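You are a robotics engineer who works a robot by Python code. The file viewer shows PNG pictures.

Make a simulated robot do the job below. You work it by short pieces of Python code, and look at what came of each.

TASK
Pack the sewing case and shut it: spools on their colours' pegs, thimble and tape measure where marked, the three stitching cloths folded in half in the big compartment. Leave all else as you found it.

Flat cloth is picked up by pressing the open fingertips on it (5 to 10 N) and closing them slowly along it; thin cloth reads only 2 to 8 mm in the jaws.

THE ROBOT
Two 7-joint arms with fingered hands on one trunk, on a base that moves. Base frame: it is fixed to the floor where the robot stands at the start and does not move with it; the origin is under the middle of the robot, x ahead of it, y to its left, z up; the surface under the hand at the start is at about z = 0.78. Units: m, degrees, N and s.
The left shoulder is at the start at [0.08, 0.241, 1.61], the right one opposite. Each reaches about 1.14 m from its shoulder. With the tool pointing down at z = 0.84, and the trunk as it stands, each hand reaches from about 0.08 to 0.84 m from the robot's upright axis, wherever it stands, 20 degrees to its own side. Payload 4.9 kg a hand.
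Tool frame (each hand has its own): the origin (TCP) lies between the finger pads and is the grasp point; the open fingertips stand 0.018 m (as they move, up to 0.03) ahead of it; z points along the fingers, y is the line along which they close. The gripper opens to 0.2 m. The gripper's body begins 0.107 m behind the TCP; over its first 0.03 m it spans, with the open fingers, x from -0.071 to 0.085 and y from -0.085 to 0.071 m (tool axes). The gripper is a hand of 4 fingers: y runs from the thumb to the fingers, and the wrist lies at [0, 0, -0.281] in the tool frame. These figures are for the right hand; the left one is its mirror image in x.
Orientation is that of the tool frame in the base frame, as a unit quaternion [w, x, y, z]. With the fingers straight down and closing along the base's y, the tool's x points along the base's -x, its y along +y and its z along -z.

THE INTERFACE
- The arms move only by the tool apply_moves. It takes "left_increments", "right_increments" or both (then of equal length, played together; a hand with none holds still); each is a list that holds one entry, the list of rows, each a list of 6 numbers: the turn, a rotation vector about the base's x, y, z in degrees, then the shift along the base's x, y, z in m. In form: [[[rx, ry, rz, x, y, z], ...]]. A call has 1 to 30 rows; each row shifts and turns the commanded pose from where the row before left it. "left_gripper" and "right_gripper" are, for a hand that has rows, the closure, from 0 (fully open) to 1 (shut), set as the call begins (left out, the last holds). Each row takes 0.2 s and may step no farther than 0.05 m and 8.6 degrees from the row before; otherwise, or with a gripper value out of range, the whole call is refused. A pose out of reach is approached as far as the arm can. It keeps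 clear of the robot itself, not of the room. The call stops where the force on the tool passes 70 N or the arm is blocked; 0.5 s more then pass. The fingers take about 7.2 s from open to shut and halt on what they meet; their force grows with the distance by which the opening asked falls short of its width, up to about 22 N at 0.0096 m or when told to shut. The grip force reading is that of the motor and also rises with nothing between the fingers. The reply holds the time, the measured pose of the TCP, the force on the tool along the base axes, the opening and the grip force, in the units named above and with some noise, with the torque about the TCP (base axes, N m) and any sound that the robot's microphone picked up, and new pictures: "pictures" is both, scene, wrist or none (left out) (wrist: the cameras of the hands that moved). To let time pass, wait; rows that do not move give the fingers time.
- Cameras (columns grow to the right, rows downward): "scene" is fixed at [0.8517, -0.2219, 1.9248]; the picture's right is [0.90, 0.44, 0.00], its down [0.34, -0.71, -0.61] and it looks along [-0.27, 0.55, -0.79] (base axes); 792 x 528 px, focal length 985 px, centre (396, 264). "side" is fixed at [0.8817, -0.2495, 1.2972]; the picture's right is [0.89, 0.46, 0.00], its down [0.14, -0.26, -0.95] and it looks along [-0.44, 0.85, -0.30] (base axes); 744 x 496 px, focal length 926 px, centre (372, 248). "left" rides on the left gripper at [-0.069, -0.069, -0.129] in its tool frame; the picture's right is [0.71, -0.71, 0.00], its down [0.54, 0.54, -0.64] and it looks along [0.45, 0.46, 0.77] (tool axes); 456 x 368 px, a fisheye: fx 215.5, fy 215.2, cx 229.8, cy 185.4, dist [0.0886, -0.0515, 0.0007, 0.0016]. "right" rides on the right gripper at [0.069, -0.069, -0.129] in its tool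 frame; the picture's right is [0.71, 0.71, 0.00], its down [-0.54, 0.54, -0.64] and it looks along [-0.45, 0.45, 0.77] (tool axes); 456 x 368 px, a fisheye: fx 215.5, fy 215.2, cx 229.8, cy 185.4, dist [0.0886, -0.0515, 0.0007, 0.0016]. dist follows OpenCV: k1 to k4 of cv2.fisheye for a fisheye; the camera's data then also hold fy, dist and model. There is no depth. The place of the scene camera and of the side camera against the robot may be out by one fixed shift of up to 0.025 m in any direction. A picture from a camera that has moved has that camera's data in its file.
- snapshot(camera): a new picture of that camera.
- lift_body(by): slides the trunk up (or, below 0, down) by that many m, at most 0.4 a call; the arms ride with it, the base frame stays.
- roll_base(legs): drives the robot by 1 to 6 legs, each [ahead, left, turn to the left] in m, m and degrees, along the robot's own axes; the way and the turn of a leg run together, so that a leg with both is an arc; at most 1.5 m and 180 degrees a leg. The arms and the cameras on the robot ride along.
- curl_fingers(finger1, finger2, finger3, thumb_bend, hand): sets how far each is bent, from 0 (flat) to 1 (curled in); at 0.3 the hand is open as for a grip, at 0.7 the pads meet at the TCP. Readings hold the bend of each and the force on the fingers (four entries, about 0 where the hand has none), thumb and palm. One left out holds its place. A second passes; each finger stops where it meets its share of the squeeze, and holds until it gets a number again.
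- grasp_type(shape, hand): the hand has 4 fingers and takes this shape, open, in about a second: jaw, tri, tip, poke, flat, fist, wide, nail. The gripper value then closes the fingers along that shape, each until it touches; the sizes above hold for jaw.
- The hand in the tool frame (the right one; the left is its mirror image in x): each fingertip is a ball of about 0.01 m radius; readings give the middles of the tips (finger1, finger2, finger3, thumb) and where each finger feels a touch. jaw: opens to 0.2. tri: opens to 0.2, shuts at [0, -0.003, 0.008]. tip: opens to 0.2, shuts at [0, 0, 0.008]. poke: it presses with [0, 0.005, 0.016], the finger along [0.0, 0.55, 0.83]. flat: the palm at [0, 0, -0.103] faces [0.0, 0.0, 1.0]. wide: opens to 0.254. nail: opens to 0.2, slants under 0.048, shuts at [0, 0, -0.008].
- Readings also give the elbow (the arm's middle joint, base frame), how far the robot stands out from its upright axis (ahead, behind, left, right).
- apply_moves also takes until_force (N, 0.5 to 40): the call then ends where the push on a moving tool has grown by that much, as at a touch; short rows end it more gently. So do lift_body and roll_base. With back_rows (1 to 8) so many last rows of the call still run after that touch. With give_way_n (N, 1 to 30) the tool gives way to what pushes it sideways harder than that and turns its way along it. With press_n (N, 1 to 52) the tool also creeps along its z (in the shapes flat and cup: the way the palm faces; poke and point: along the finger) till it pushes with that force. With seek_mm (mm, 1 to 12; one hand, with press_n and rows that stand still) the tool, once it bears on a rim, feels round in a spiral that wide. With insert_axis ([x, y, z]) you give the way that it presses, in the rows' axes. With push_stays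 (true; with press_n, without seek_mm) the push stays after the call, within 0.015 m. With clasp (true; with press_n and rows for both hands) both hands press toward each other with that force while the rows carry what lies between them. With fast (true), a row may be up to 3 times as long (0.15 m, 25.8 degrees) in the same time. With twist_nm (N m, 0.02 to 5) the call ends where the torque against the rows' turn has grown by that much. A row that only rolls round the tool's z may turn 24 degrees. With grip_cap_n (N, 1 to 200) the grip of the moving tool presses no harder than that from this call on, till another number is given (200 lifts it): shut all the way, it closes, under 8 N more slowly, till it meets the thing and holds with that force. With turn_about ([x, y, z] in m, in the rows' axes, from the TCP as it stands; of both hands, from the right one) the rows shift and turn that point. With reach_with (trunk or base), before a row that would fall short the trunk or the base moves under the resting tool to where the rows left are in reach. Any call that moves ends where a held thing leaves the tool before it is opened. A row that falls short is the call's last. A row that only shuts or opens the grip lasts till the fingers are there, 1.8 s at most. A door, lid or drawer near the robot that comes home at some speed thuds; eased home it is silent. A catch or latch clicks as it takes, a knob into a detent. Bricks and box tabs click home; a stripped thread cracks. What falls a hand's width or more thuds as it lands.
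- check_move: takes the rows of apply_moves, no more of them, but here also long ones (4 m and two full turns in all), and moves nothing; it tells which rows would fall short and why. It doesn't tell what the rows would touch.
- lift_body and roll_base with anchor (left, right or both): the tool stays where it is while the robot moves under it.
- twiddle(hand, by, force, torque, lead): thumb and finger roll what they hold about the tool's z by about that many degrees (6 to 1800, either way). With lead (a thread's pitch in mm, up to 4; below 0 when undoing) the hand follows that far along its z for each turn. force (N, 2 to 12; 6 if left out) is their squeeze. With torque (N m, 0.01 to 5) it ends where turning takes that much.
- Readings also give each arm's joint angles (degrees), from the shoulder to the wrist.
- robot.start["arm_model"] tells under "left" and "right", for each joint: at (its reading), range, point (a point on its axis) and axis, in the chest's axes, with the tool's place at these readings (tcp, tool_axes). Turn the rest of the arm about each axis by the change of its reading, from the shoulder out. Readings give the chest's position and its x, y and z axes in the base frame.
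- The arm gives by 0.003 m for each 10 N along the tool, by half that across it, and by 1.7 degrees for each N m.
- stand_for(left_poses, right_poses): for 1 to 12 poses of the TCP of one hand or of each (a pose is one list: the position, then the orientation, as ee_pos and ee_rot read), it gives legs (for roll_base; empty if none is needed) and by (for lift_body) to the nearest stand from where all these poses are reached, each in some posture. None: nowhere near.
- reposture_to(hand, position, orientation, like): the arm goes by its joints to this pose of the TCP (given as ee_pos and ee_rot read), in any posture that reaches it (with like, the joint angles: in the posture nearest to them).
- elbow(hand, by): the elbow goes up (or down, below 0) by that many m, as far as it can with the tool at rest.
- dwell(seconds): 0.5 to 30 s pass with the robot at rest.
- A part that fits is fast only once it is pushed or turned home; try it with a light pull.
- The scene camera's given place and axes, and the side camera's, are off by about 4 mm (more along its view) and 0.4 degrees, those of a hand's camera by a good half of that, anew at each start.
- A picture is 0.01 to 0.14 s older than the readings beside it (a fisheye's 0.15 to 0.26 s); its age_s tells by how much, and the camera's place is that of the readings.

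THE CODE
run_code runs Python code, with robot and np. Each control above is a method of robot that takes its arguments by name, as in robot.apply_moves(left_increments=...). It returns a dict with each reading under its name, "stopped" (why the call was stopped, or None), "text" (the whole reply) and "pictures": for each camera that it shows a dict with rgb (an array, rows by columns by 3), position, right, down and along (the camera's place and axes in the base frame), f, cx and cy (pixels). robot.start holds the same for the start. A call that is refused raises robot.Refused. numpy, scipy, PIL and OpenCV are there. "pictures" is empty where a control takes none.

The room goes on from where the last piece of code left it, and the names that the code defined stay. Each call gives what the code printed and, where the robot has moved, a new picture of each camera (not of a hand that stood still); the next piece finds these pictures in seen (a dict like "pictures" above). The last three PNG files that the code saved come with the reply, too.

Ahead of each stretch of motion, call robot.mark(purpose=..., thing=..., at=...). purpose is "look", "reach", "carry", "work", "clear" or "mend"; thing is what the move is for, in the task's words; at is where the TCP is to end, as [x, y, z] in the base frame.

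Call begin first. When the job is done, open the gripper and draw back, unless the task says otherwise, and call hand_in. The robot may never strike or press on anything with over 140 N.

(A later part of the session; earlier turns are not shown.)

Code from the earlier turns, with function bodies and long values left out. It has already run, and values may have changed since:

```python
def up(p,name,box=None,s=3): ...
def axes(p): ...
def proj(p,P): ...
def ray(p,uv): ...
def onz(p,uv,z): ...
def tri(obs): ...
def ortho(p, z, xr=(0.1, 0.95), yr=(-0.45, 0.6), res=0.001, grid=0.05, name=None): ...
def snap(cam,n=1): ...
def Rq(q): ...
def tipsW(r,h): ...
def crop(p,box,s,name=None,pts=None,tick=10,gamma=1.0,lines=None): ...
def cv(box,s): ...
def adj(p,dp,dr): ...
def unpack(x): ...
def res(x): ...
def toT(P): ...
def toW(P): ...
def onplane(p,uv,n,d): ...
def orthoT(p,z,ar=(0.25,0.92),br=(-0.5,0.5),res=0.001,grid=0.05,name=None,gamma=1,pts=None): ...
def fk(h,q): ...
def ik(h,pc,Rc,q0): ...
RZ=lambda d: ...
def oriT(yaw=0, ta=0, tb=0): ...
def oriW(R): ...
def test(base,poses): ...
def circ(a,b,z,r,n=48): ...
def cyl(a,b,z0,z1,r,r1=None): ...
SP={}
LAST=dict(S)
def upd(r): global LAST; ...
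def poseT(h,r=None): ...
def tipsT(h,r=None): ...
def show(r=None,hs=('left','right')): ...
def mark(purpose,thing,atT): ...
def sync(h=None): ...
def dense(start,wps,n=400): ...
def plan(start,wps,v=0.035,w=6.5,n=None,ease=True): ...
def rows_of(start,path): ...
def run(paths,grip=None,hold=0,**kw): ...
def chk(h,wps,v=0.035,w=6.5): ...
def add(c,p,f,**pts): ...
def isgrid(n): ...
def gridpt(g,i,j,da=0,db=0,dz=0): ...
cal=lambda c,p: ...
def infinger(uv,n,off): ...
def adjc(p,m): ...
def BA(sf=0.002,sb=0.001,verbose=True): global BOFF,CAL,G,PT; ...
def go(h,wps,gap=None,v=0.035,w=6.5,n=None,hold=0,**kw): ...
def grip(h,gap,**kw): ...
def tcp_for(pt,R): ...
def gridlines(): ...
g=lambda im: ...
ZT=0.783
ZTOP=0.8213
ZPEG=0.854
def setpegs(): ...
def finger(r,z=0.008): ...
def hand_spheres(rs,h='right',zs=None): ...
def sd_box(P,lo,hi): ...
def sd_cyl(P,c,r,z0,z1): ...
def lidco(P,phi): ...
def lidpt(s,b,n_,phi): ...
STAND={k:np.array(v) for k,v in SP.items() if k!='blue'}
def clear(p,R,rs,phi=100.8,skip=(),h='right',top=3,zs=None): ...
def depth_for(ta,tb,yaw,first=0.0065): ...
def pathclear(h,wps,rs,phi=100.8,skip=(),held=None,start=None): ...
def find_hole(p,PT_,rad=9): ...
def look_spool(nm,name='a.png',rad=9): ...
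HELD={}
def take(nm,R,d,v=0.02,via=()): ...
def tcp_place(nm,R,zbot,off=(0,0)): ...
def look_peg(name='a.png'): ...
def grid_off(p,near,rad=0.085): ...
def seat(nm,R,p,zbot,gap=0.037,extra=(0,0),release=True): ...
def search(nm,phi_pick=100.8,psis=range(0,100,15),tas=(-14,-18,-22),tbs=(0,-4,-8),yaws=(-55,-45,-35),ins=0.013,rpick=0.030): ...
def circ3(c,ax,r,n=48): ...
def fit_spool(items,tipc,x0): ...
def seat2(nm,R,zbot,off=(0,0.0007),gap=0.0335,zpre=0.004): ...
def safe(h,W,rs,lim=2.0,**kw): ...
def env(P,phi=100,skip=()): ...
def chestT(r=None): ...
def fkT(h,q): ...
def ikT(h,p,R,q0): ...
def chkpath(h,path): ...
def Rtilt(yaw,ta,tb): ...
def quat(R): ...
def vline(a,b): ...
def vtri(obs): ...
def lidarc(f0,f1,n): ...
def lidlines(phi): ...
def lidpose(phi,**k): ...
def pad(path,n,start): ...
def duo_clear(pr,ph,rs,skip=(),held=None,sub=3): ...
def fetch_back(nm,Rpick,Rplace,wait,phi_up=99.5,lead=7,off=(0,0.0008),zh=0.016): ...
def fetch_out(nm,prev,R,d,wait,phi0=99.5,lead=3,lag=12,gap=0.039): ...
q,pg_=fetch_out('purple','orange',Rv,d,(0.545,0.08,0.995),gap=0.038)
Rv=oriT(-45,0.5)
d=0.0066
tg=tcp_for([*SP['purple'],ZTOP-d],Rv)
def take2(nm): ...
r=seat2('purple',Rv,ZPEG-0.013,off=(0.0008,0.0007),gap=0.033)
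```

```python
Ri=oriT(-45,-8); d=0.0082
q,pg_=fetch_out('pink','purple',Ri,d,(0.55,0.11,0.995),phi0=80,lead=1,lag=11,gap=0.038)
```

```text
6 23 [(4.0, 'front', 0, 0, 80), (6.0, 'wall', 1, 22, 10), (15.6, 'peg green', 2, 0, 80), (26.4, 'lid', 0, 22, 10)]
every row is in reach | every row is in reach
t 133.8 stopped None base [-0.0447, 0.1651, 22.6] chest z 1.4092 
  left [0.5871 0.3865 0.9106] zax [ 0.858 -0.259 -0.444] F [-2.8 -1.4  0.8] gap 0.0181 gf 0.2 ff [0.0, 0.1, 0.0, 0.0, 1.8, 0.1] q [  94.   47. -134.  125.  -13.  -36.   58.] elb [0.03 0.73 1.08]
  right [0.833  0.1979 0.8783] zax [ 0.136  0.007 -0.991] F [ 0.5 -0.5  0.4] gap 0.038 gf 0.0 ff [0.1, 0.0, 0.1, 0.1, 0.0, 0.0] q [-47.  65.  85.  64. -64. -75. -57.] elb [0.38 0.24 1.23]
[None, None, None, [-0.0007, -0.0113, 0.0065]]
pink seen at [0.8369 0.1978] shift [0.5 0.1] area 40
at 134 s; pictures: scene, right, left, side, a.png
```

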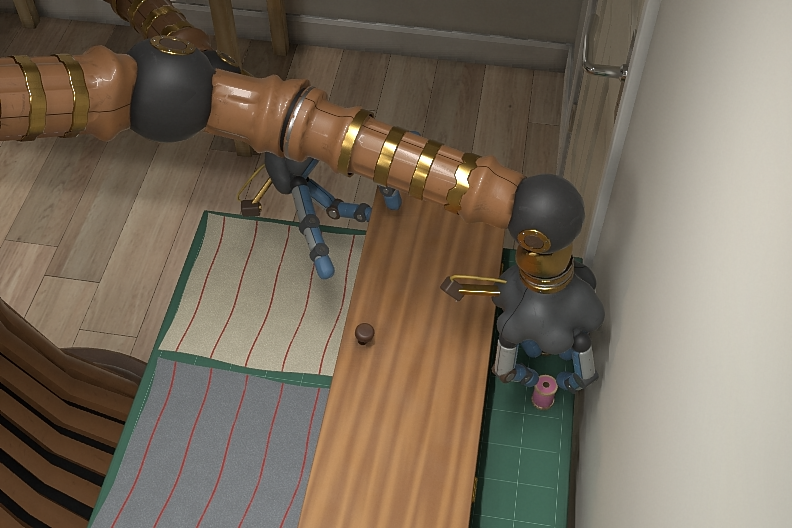

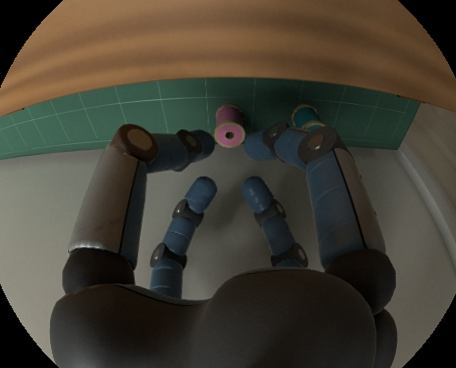

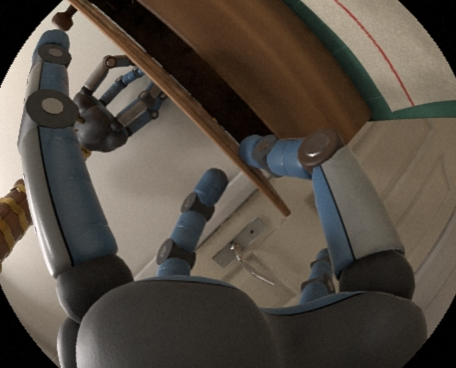

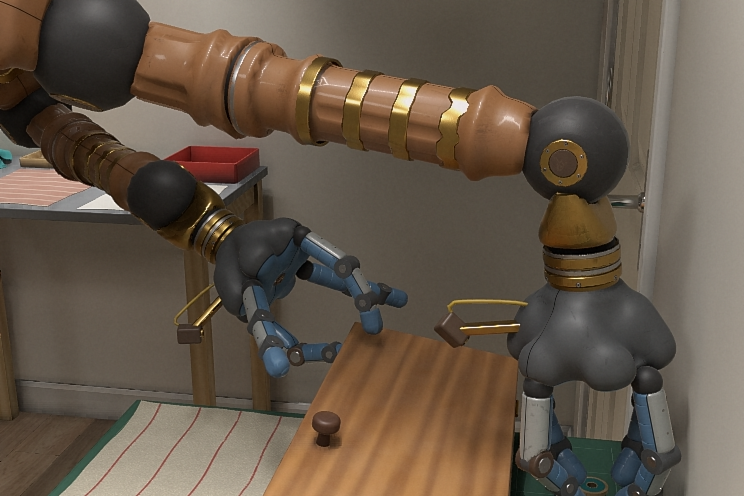

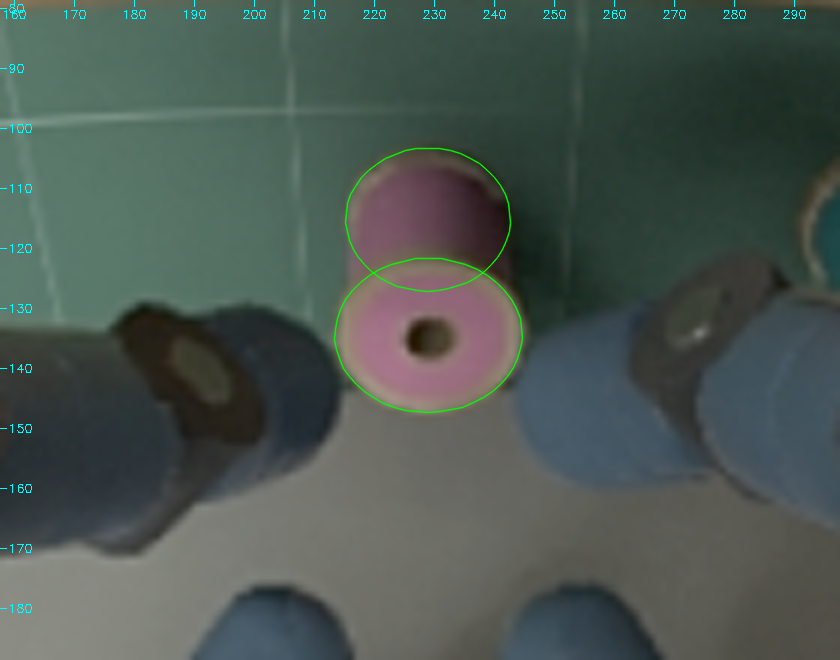

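```python
SP['pink']=q; d=0.008; tg=tcp_for([*SP['pink'],ZTOP-d],Ri); print(clear(tg,Ri,0.029,phi=9,skip=('pink',)))
r=go('right',[(tg+[0,0,0.03],Ri),(tg,Ri)],v=0.014); print(r.get('right_touch'))
take2('pink')
tr_=np.linalg.norm(np.array(LAST['right_fingertips'])[:,:2],axis=1); assert tr_.min()>0.019 and tr_.max()<0.026
pw=fetch_back('pink',Ri,oriT(-45,-6.5),(0.548,0.085,1.0),phi_up=80,lead=7,off=(0,0.001))
```

```text
[(3.4, 'wall', 1, -0.047), (10.0, 'back', 0, -0.047), (10.2, 'lid', 0, -0.067)]
t 135.3 stopped None base [-0.0447, 0.1651, 22.6] chest z 1.4096 
  right [0.836  0.1975 0.8211] zax [ 0.14  -0.003 -0.99 ] F [-0.1  1.2  0.3] gap 0.038 gf 0.0 ff [0.1, 0.0, 0.1, 0.0, 0.0, 0.0] q [-44.  62.  86.  56. -63. -70. -53.] elb [0.39 0.22 1.2 ]
   err [ 0.2 -0.3 -0.1]
None
t 136.5 stopped None base [-0.0447, 0.1651, 22.6] chest z 1.4096 
  right [0.836  0.1975 0.8215] zax [ 0.14  -0.003 -0.99 ] F [-0.4  1.6  0.3] gap 0.0225 gf 8.0 ff [6.5, 8.8, 5.9, 0.1, 9.3, 0.1] q [-44.  62.  86.  57. -63. -70. -53.] elb [0.39 0.22 1.2 ]
   tips [[0.0238, 0.0011, 0.0076], [-0.001, 0.0235, 0.0089], [-0.0206, 0.0, 0.0086], [0.0001, -0.0212, 0.0097]]
   moved by [0.6 0.5] top in tool [-0.0004  0.0016  0.0004] uv [230.1034 173.7241]
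[[0.0157, -0.0007, 0.0082], [-0.001, 0.0149, 0.0082], [-0.014, 0.0008, 0.0069], [0.0, -0.0142, 0.0089]]
out 13 [(5.9, 'wall', 1, 0, 10), (11.1, 'lid', 3, 0, 10), (12.8, 'back', 3, 0, 10), (40.9, 'wall', 'held', 0, 10)]
in 14 [(16.3, 'front', 'held', 12, 78), (19.0, 'peg pink', 'held', 12, 78), (20.1, 'peg purple', 'held', 12, 78), (21.7, 'lid', 1, 8, 59)]
t 143.5 stopped None base [-0.0447, 0.1651, 22.6] chest z 1.4095 
  left [0.7351 0.3877 1.0476] zax [ 0.362 -0.264 -0.894] F [-2.1 -0.8  0.2] gap 0.0176 gf 0.0 ff [0.1, 0.1, 0.0, 0.1, 0.3, 0.0] q [ 50.  75. -91. 106.  68. -67.  49.] elb [0.34 0.75 1.29]
  right [0.6205 0.0566 0.9081] zax [ 0.113 -0.005 -0.994] F [-0.4 -0.5 -1.1] gap 0.0237 gf 8.4 ff [7.1, 9.3, 5.9, 0.1, 9.4, 0.0] q [-68.  60.  99. 114. -55. -89. -86.] elb [0.25 0.3  1.18]
[None, None, None, [0.001, -0.0098, 0.0114]]
   hole moved px [-0.68  1.24] bottom [0.621  0.0573 0.8699] peg [0.6213 0.0569]
at 143 s; pictures: scene, right, left, side, c.png, a.png, b.png
```

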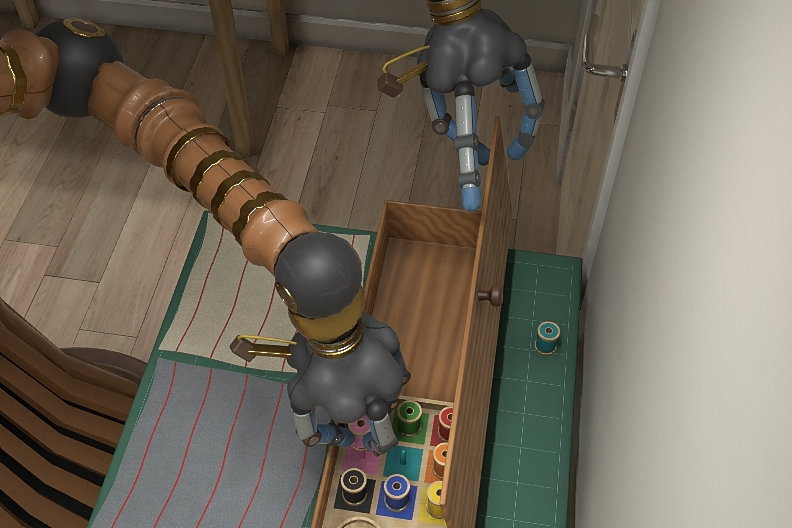

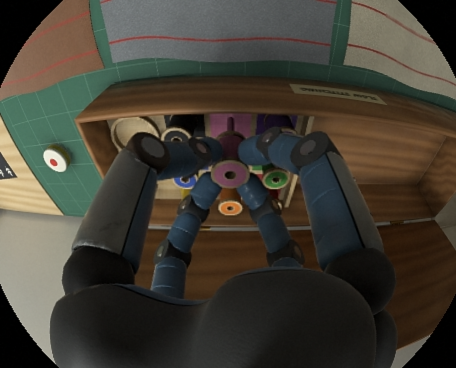

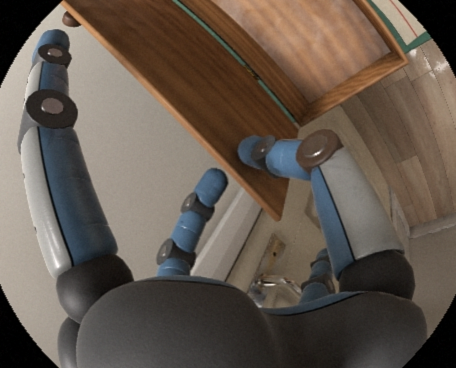

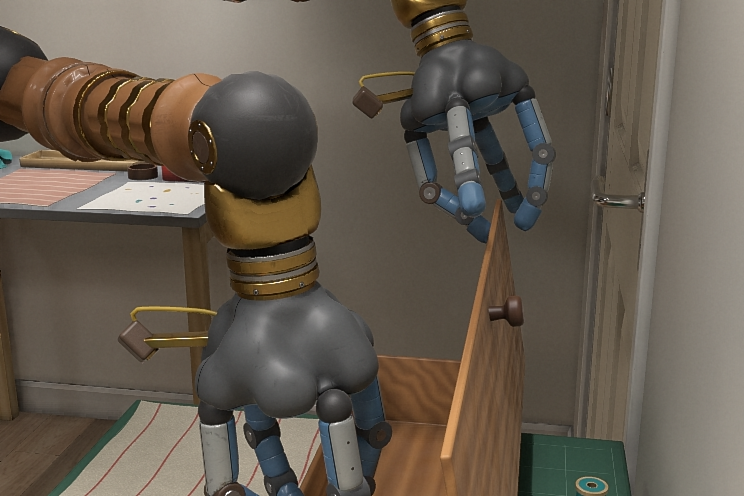

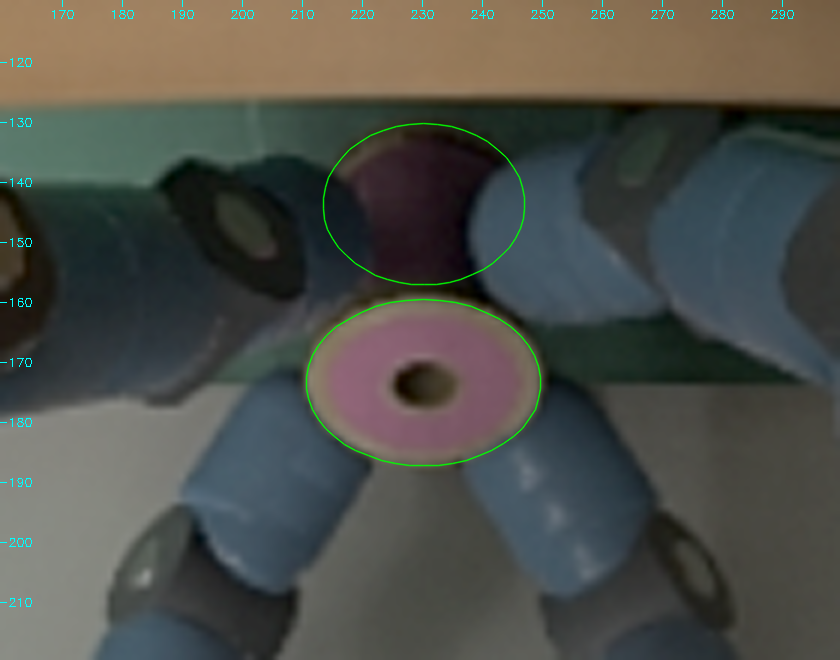

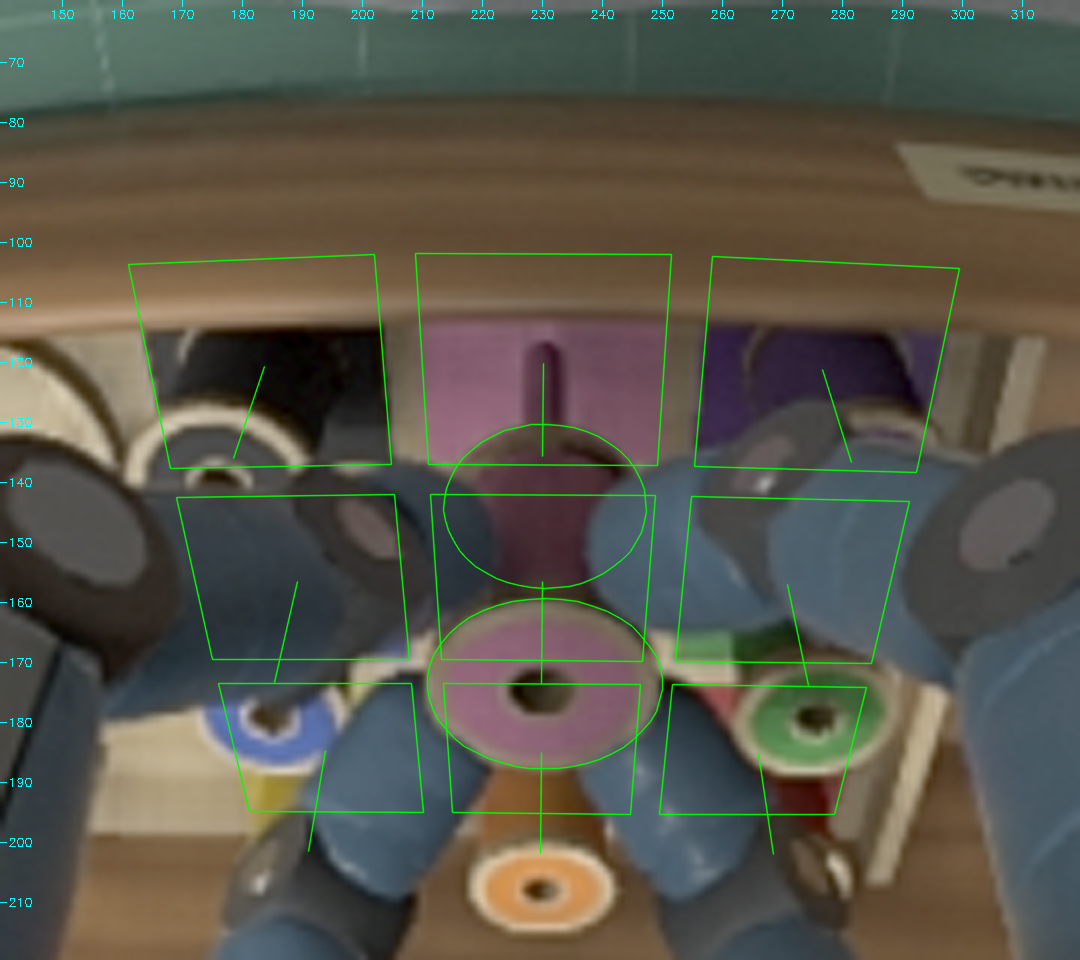

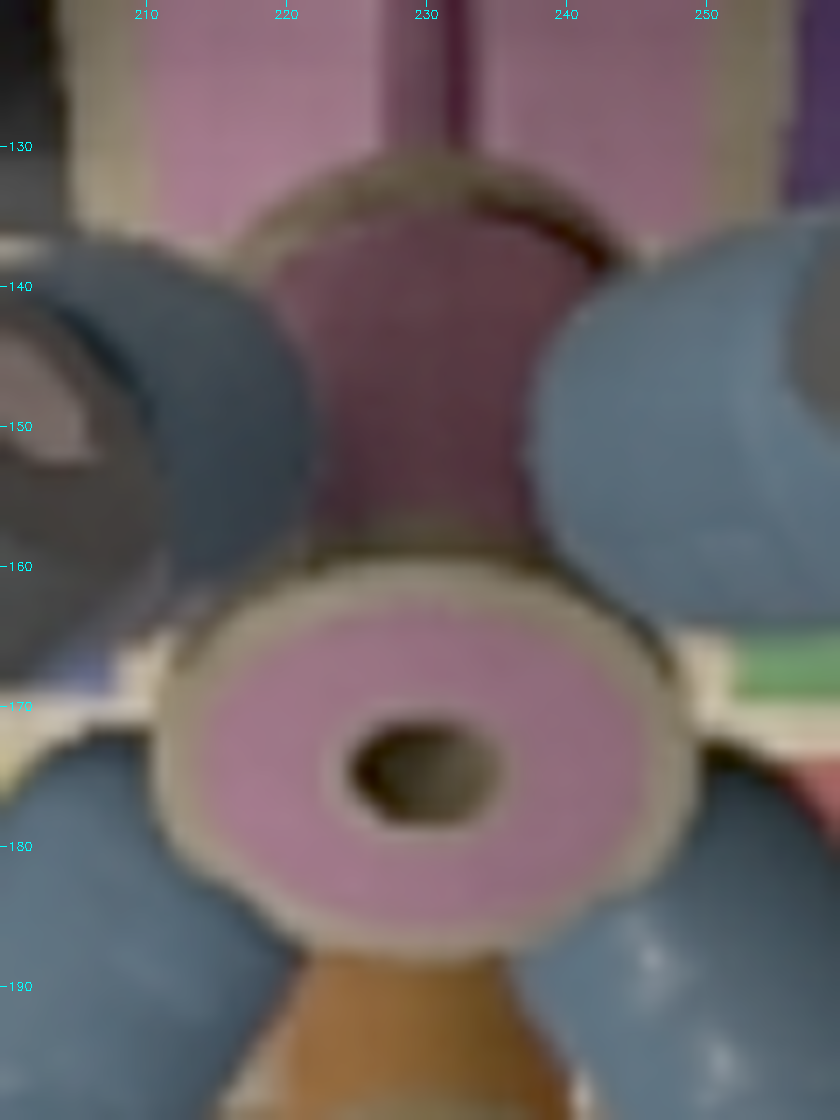

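```python
r=seat2('pink',oriT(-45,-6.5),ZPEG-0.010,off=(0.0007,0.0004),gap=0.033)
```

```text
clear [(2.2, 'front', 0, 0.003), (11.8, 'peg black', 3, 0.008)]
t 145.2 stopped None base [-0.0447, 0.1651, 22.6] chest z 1.4094 
  right [0.6211 0.0565 0.882 ] zax [ 0.109 -0.    -0.994] F [-1.4 -0.2 -0.6] gap 0.0231 gf 7.9 ff [7.6, 8.1, 5.1, 0.0, 9.8, 0.0] q [-68.  59. 101. 112. -53. -87. -85.] elb [0.25 0.29 1.17]
   err [-0.4  0.2 -0.2]
[[0.0147, -0.0011, 0.0081], [-0.0011, 0.0148, 0.0081], [-0.0145, 0.0023, 0.0076], [0.0008, -0.0142, 0.0087]]
t 146.3 stopped None base [-0.0447, 0.1651, 22.6] chest z 1.4095 
  right [0.6214 0.0566 0.8821] zax [ 0.11   0.001 -0.994] F [-0.5  0.  -0.7] gap 0.0344 gf 0.1 ff [0.1, 0.0, 0.0, 0.0, 0.1, 0.1] q [-68.  59. 101. 112. -53. -87. -85.] elb [0.25 0.29 1.17]
   tips [[0.0267, 0.0005, 0.0089], [-0.0007, 0.027, 0.0085], [-0.0265, -0.0005, 0.0079], [0.0002, -0.0266, 0.008]]
at 146 s; pictures: scene, right, side, a.png
```

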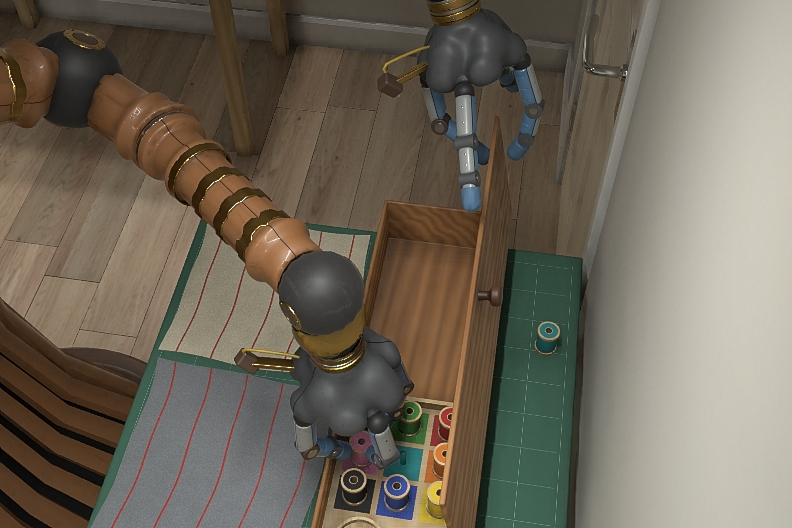

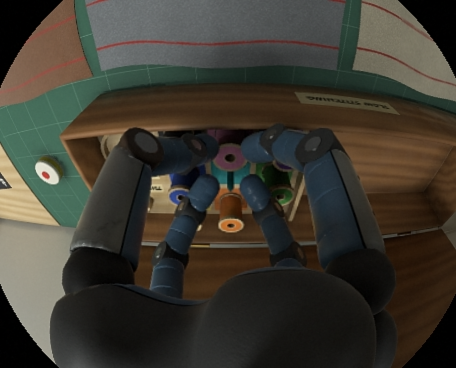

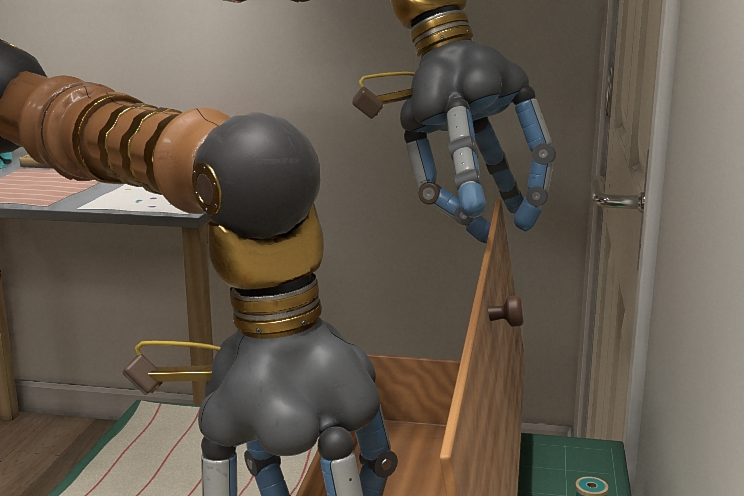

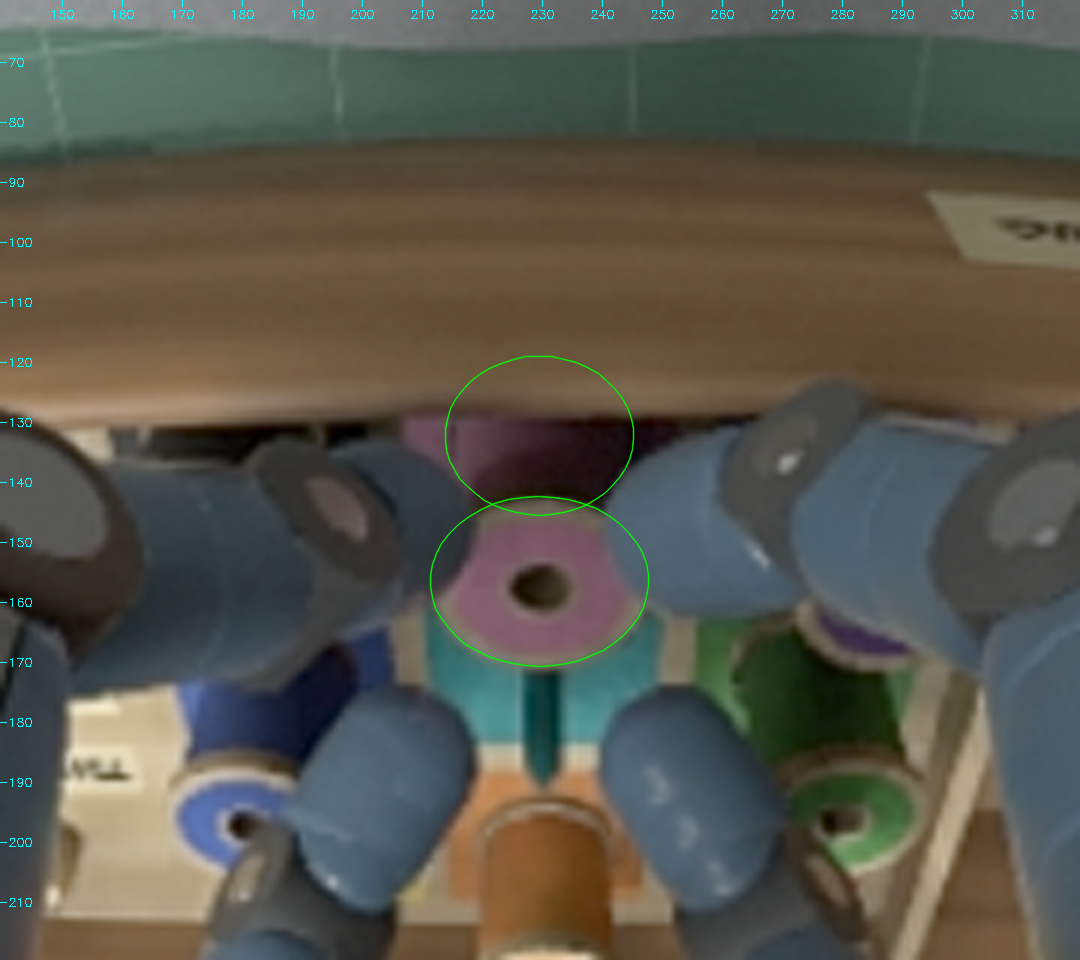

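```python
Rt_=oriT(-45,-7,-2); d=0.009; SP['teal']=np.array([0.8338,0.282]); print(clear(tcp_for([*SP['teal'],ZTOP-d],Rt_),Rt_,0.029,phi=9,skip=('teal',)))
q,pg_=fetch_out('teal','pink',Rt_,d,(0.55,0.09,0.995),phi0=80,lead=1,lag=11,gap=0.038)
```

```text
[(5.4, 'wall', 2, -0.047), (7.6, 'back', 0, -0.047), (8.2, 'lid', 3, -0.067)]
6 24 [(3.6, 'front', 3, 0, 80), (7.4, 'wall', 2, 23, 10), (14.6, 'peg black', 3, 0, 80), (14.6, 'peg purple', 0, 0, 80)]
every row is in reach | every row is in reach
t 151.9 stopped None base [-0.0447, 0.1651, 22.6] chest z 1.4096 
  left [0.5874 0.3867 0.9105] zax [ 0.859 -0.258 -0.443] F [-2.5 -2.6  1. ] gap 0.0189 gf 0.1 ff [0.0, 0.0, 0.0, 0.1, 1.7, 0.1] q [  94.   47. -134.  125.  -13.  -36.   60.] elb [0.03 0.73 1.08]
  right [0.8313 0.2818 0.8771] zax [ 0.122  0.032 -0.992] F [-1.3 -0.1 -0.5] gap 0.0374 gf 0.1 ff [0.0, 0.1, 0.0, 0.1, 0.1, 0.1] q [-47.  67.  85.  54. -66. -74. -47.] elb [0.39 0.24 1.24]
[None, None, None, [-0.0009, -0.0106, 0.0058]]
teal seen at [0.8341 0.2824] shift [0.3 0.4] area 39
at 152 s; pictures: scene, right, left, side, a.png
```

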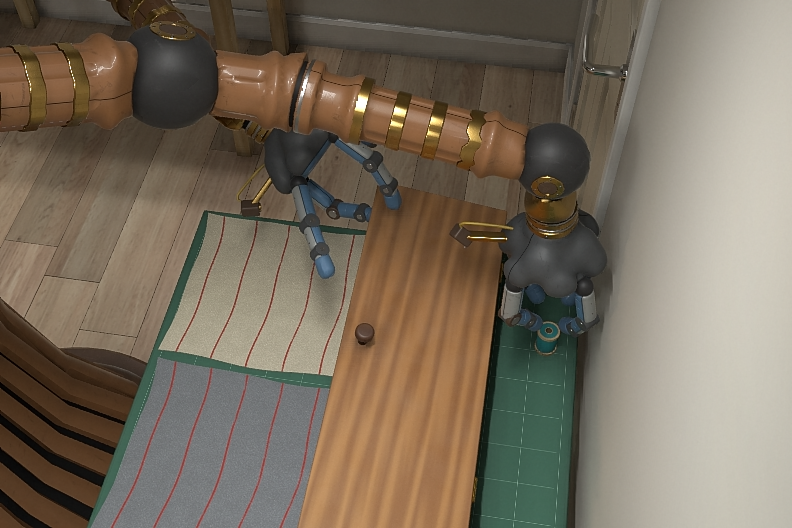

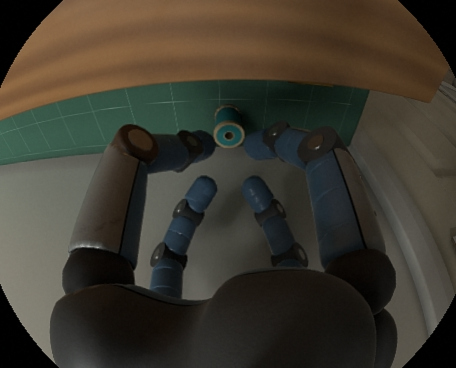

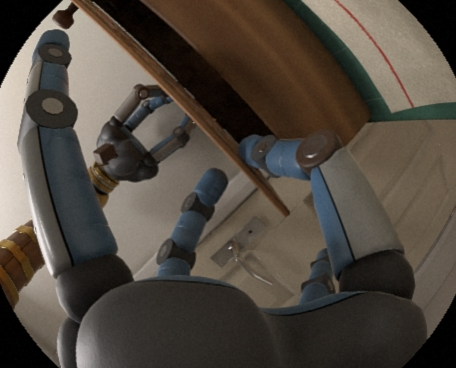

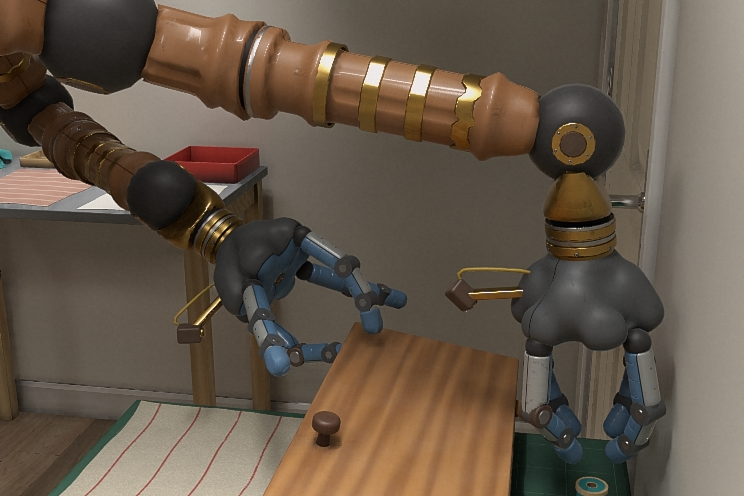

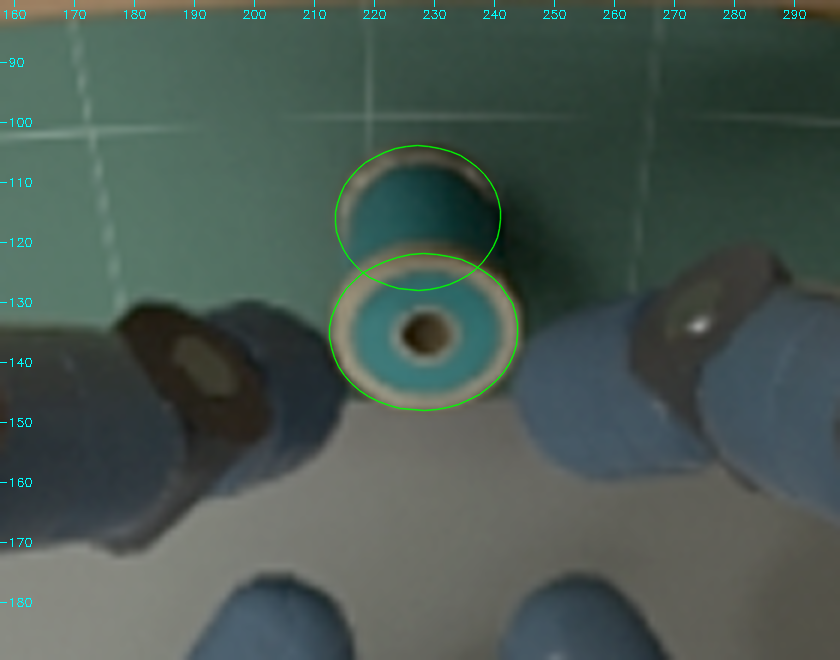

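```python
SP['teal']=q; tg=tcp_for([*SP['teal'],ZTOP-d],Rt_)
r=go('right',[(tg+[0,0,0.03],Rt_),(tg,Rt_)],v=0.014); print(r.get('right_touch'))
take2('teal')
tr_=np.linalg.norm(np.array(LAST['right_fingertips'])[:,:2],axis=1); assert tr_.min()>0.019 and tr_.max()<0.026
Rt2=oriT(-45,-6,-1.5)
pw=fetch_back('teal',Rt_,Rt2,(0.548,0.085,1.0),phi_up=99.5,lead=7,off=(0,0.0008),zh=0.02)
```

```text
t 153.6 stopped None base [-0.0447, 0.1651, 22.6] chest z 1.4097 
  right [0.8329 0.2822 0.821 ] zax [ 0.121  0.032 -0.992] F [ 1.1  0.4 -0.6] gap 0.0374 gf 0.1 ff [0.1, 0.1, 0.0, 0.0, 0.0, 0.0] q [-43.  64.  85.  45. -66. -68. -44.] elb [0.4  0.22 1.22]
   err [-0.2 -0.   0.8]
None
t 154.9 stopped None base [-0.0447, 0.1651, 22.6] chest z 1.4096 
  right [0.8329 0.2822 0.8211] zax [ 0.121  0.032 -0.992] F [-0.2  0.7  0.8] gap 0.0256 gf 7.9 ff [7.2, 7.0, 6.6, 0.0, 6.8, 0.0] q [-43.  64.  85.  46. -66. -68. -44.] elb [0.4  0.22 1.22]
   tips [[0.0234, -0.0005, 0.0083], [0.001, 0.0218, 0.0077], [-0.0215, -0.0016, 0.0075], [-0.0005, -0.0209, 0.008]]
   moved by [ 1.  -0.4] top in tool [-0.0016  0.0015  0.0001] uv [229.0217 175.    ]
[[0.0144, 0.0004, 0.008], [0.0001, 0.0148, 0.007], [-0.0149, 0.0012, 0.0072], [0.0001, -0.0137, 0.0078]]
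out 14 [(7.0, 'wall', 4, 0, 10), (8.7, 'lid', 0, 0, 10), (10.4, 'back', 0, 0, 10), (35.2, 'knob', 'held', 10, 10)]
in 15 [(21.8, 'peg green', 'held', 13, 100), (22.1, 'peg orange', 'held', 13, 100), (22.6, 'peg teal', 'held', 13, 100), (23.2, 'peg pink', 'held', 13, 100)]
t 161.9 stopped None base [-0.0447, 0.1651, 22.6] chest z 1.4097 
  left [0.7898 0.3873 1.0467] zax [ 0.172 -0.258 -0.951] F [-1.  -0.9  0.1] gap 0.0189 gf 0.0 ff [0.0, 0.0, 0.1, 0.0, 0.0, 0.0] q [ 39.  78. -88.  86.  82. -74.  39.] elb [0.4  0.7  1.32]
  right [0.6697 0.0581 0.9123] zax [ 0.098  0.027 -0.995] F [-1.4  0.6 -0.9] gap 0.0262 gf 8.1 ff [6.5, 7.7, 7.3, 0.0, 6.2, 0.0] q [-61.  62.  96. 106. -56. -89. -85.] elb [0.3  0.29 1.2 ]
None
   hole moved px [0.73 0.44] bottom [0.671  0.0578 0.8745] peg [0.6712 0.0569]
at 162 s; pictures: scene, right, left, side, c.png, a.png, b.png
```

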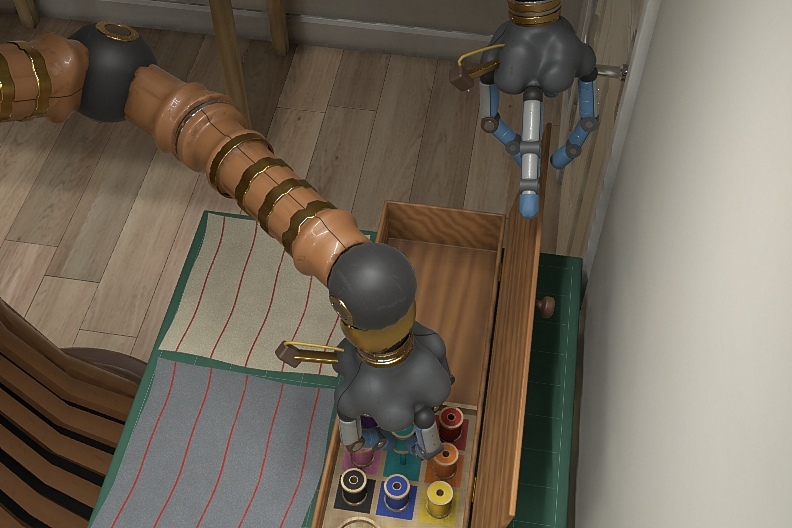

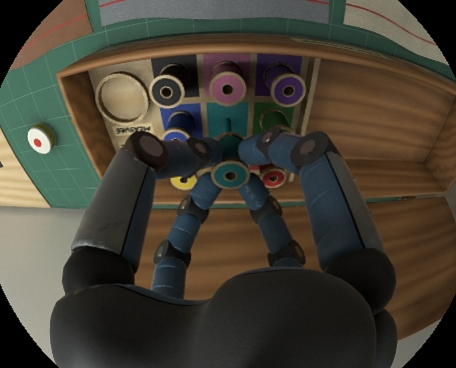

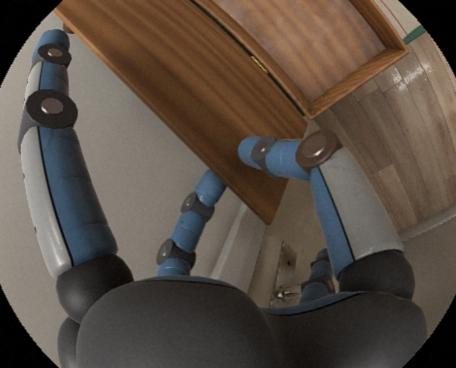

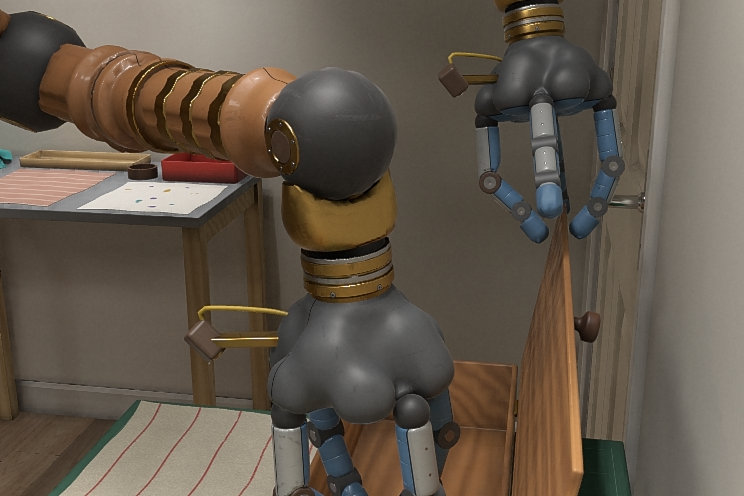

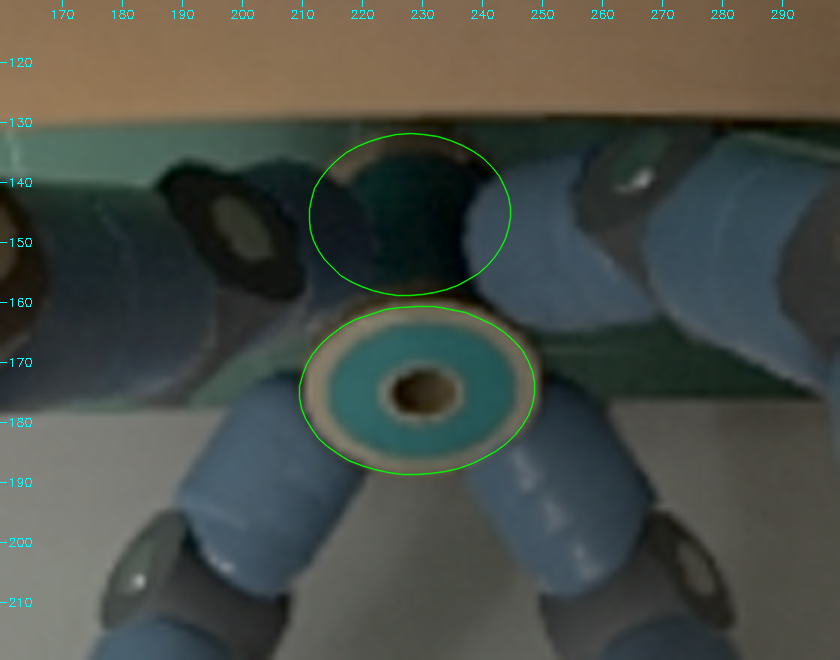

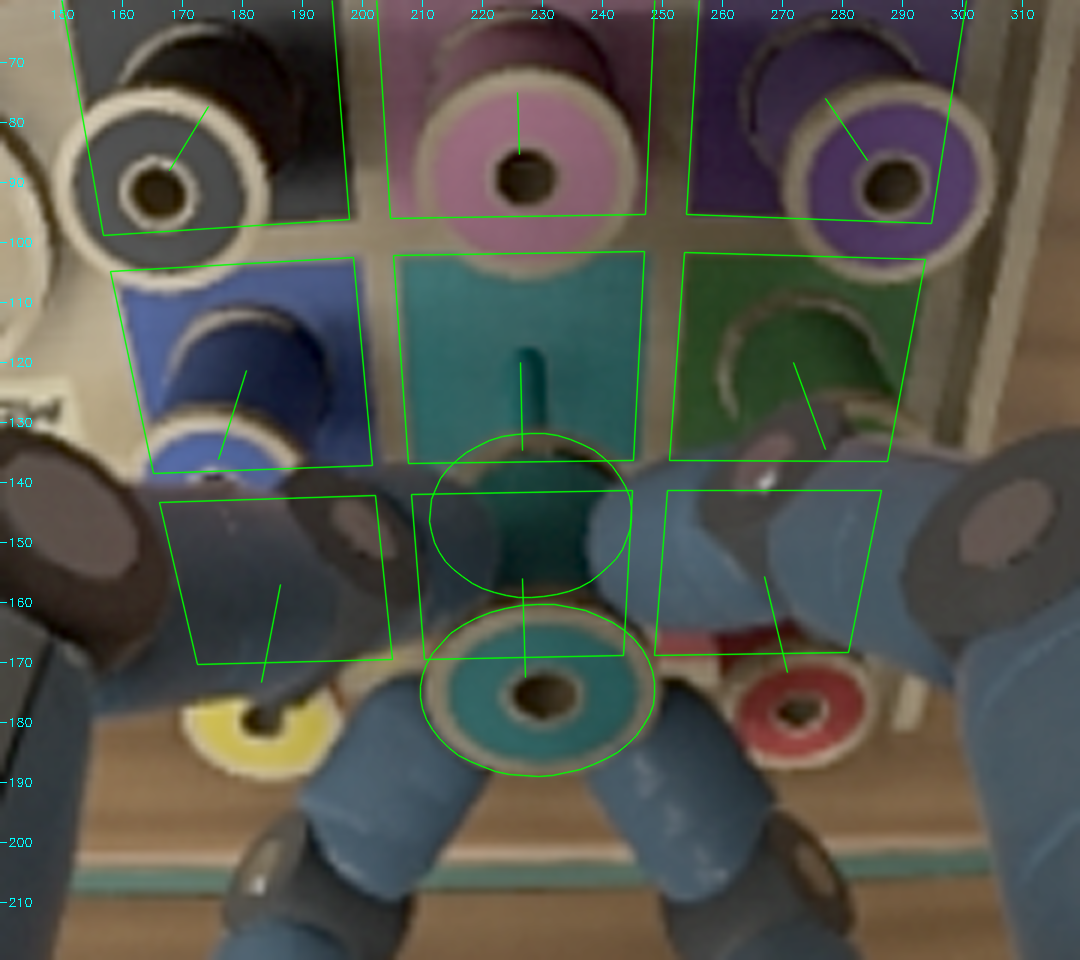

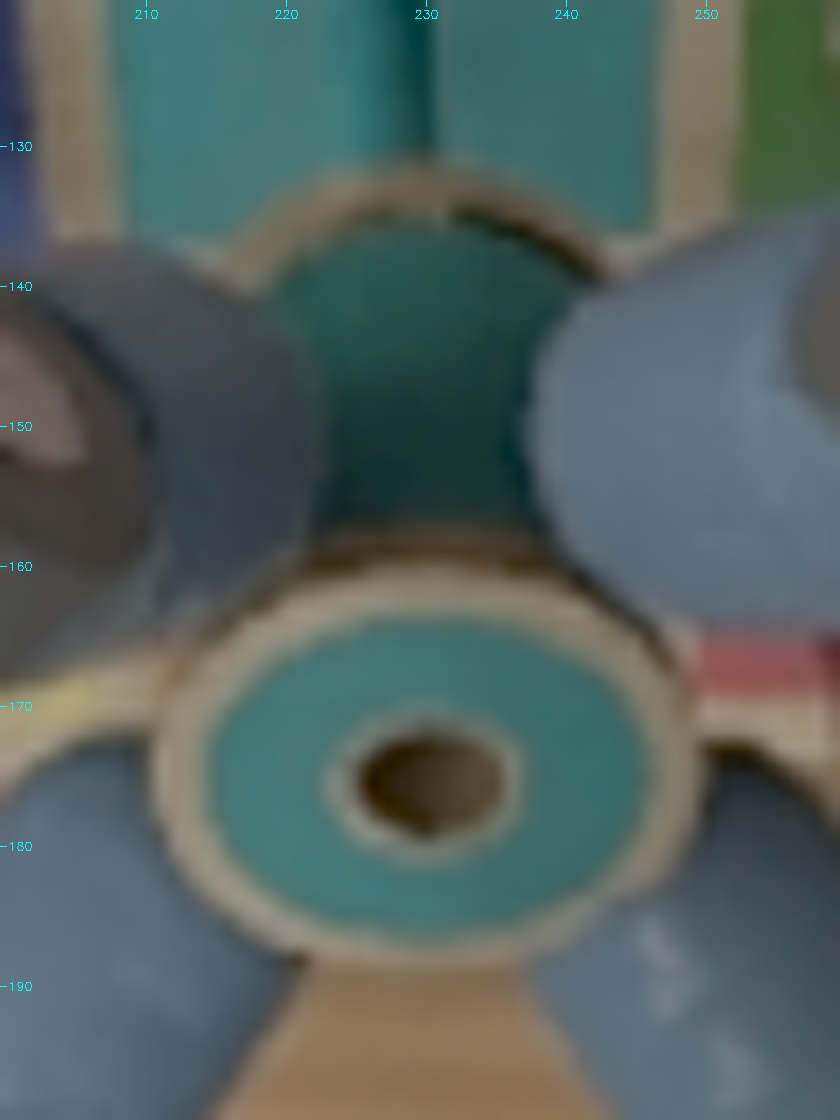

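```python
r=seat2('teal',Rt2,ZPEG-0.022,off=(0.0003,-0.0004),gap=0.034)
```

```text
clear [(4.4, 'peg black', 3, -0.011), (5.9, 'peg purple', 0, -0.011)]
t 164.5 stopped None base [-0.0447, 0.1651, 22.6] chest z 1.4097 
  right [0.6702 0.0562 0.8695] zax [ 0.108  0.029 -0.994] F [-0.9 -2.  -0.7] gap 0.0262 gf 8.5 ff [6.9, 7.2, 6.8, 0.0, 6.3, 0.0] q [-61.  60.  99. 103. -53. -85. -84.] elb [0.29 0.28 1.18]
   err [ 0.2 -0.7 -0.3]
[[0.0152, 0.001, 0.0081], [0.0, 0.0151, 0.0063], [-0.0149, 0.002, 0.0069], [-0.0003, -0.0129, 0.0079]]
t 165.8 stopped None base [-0.0447, 0.1651, 22.6] chest z 1.4097 
  right [0.6702 0.056  0.8697] zax [ 0.109  0.026 -0.994] F [-0.9 -1.8 -0.6] gap 0.0336 gf 0.0 ff [0.0, 0.0, 0.1, 0.0, 0.0, 0.0] q [-61.  60.  99. 103. -53. -85. -84.] elb [0.29 0.28 1.18]
   tips [[0.0258, -0.0001, 0.0076], [-0.0003, 0.0258, 0.0075], [-0.0259, 0.0, 0.0075], [0.0002, -0.026, 0.008]]
at 166 s; pictures: scene, right, side, a.png
```

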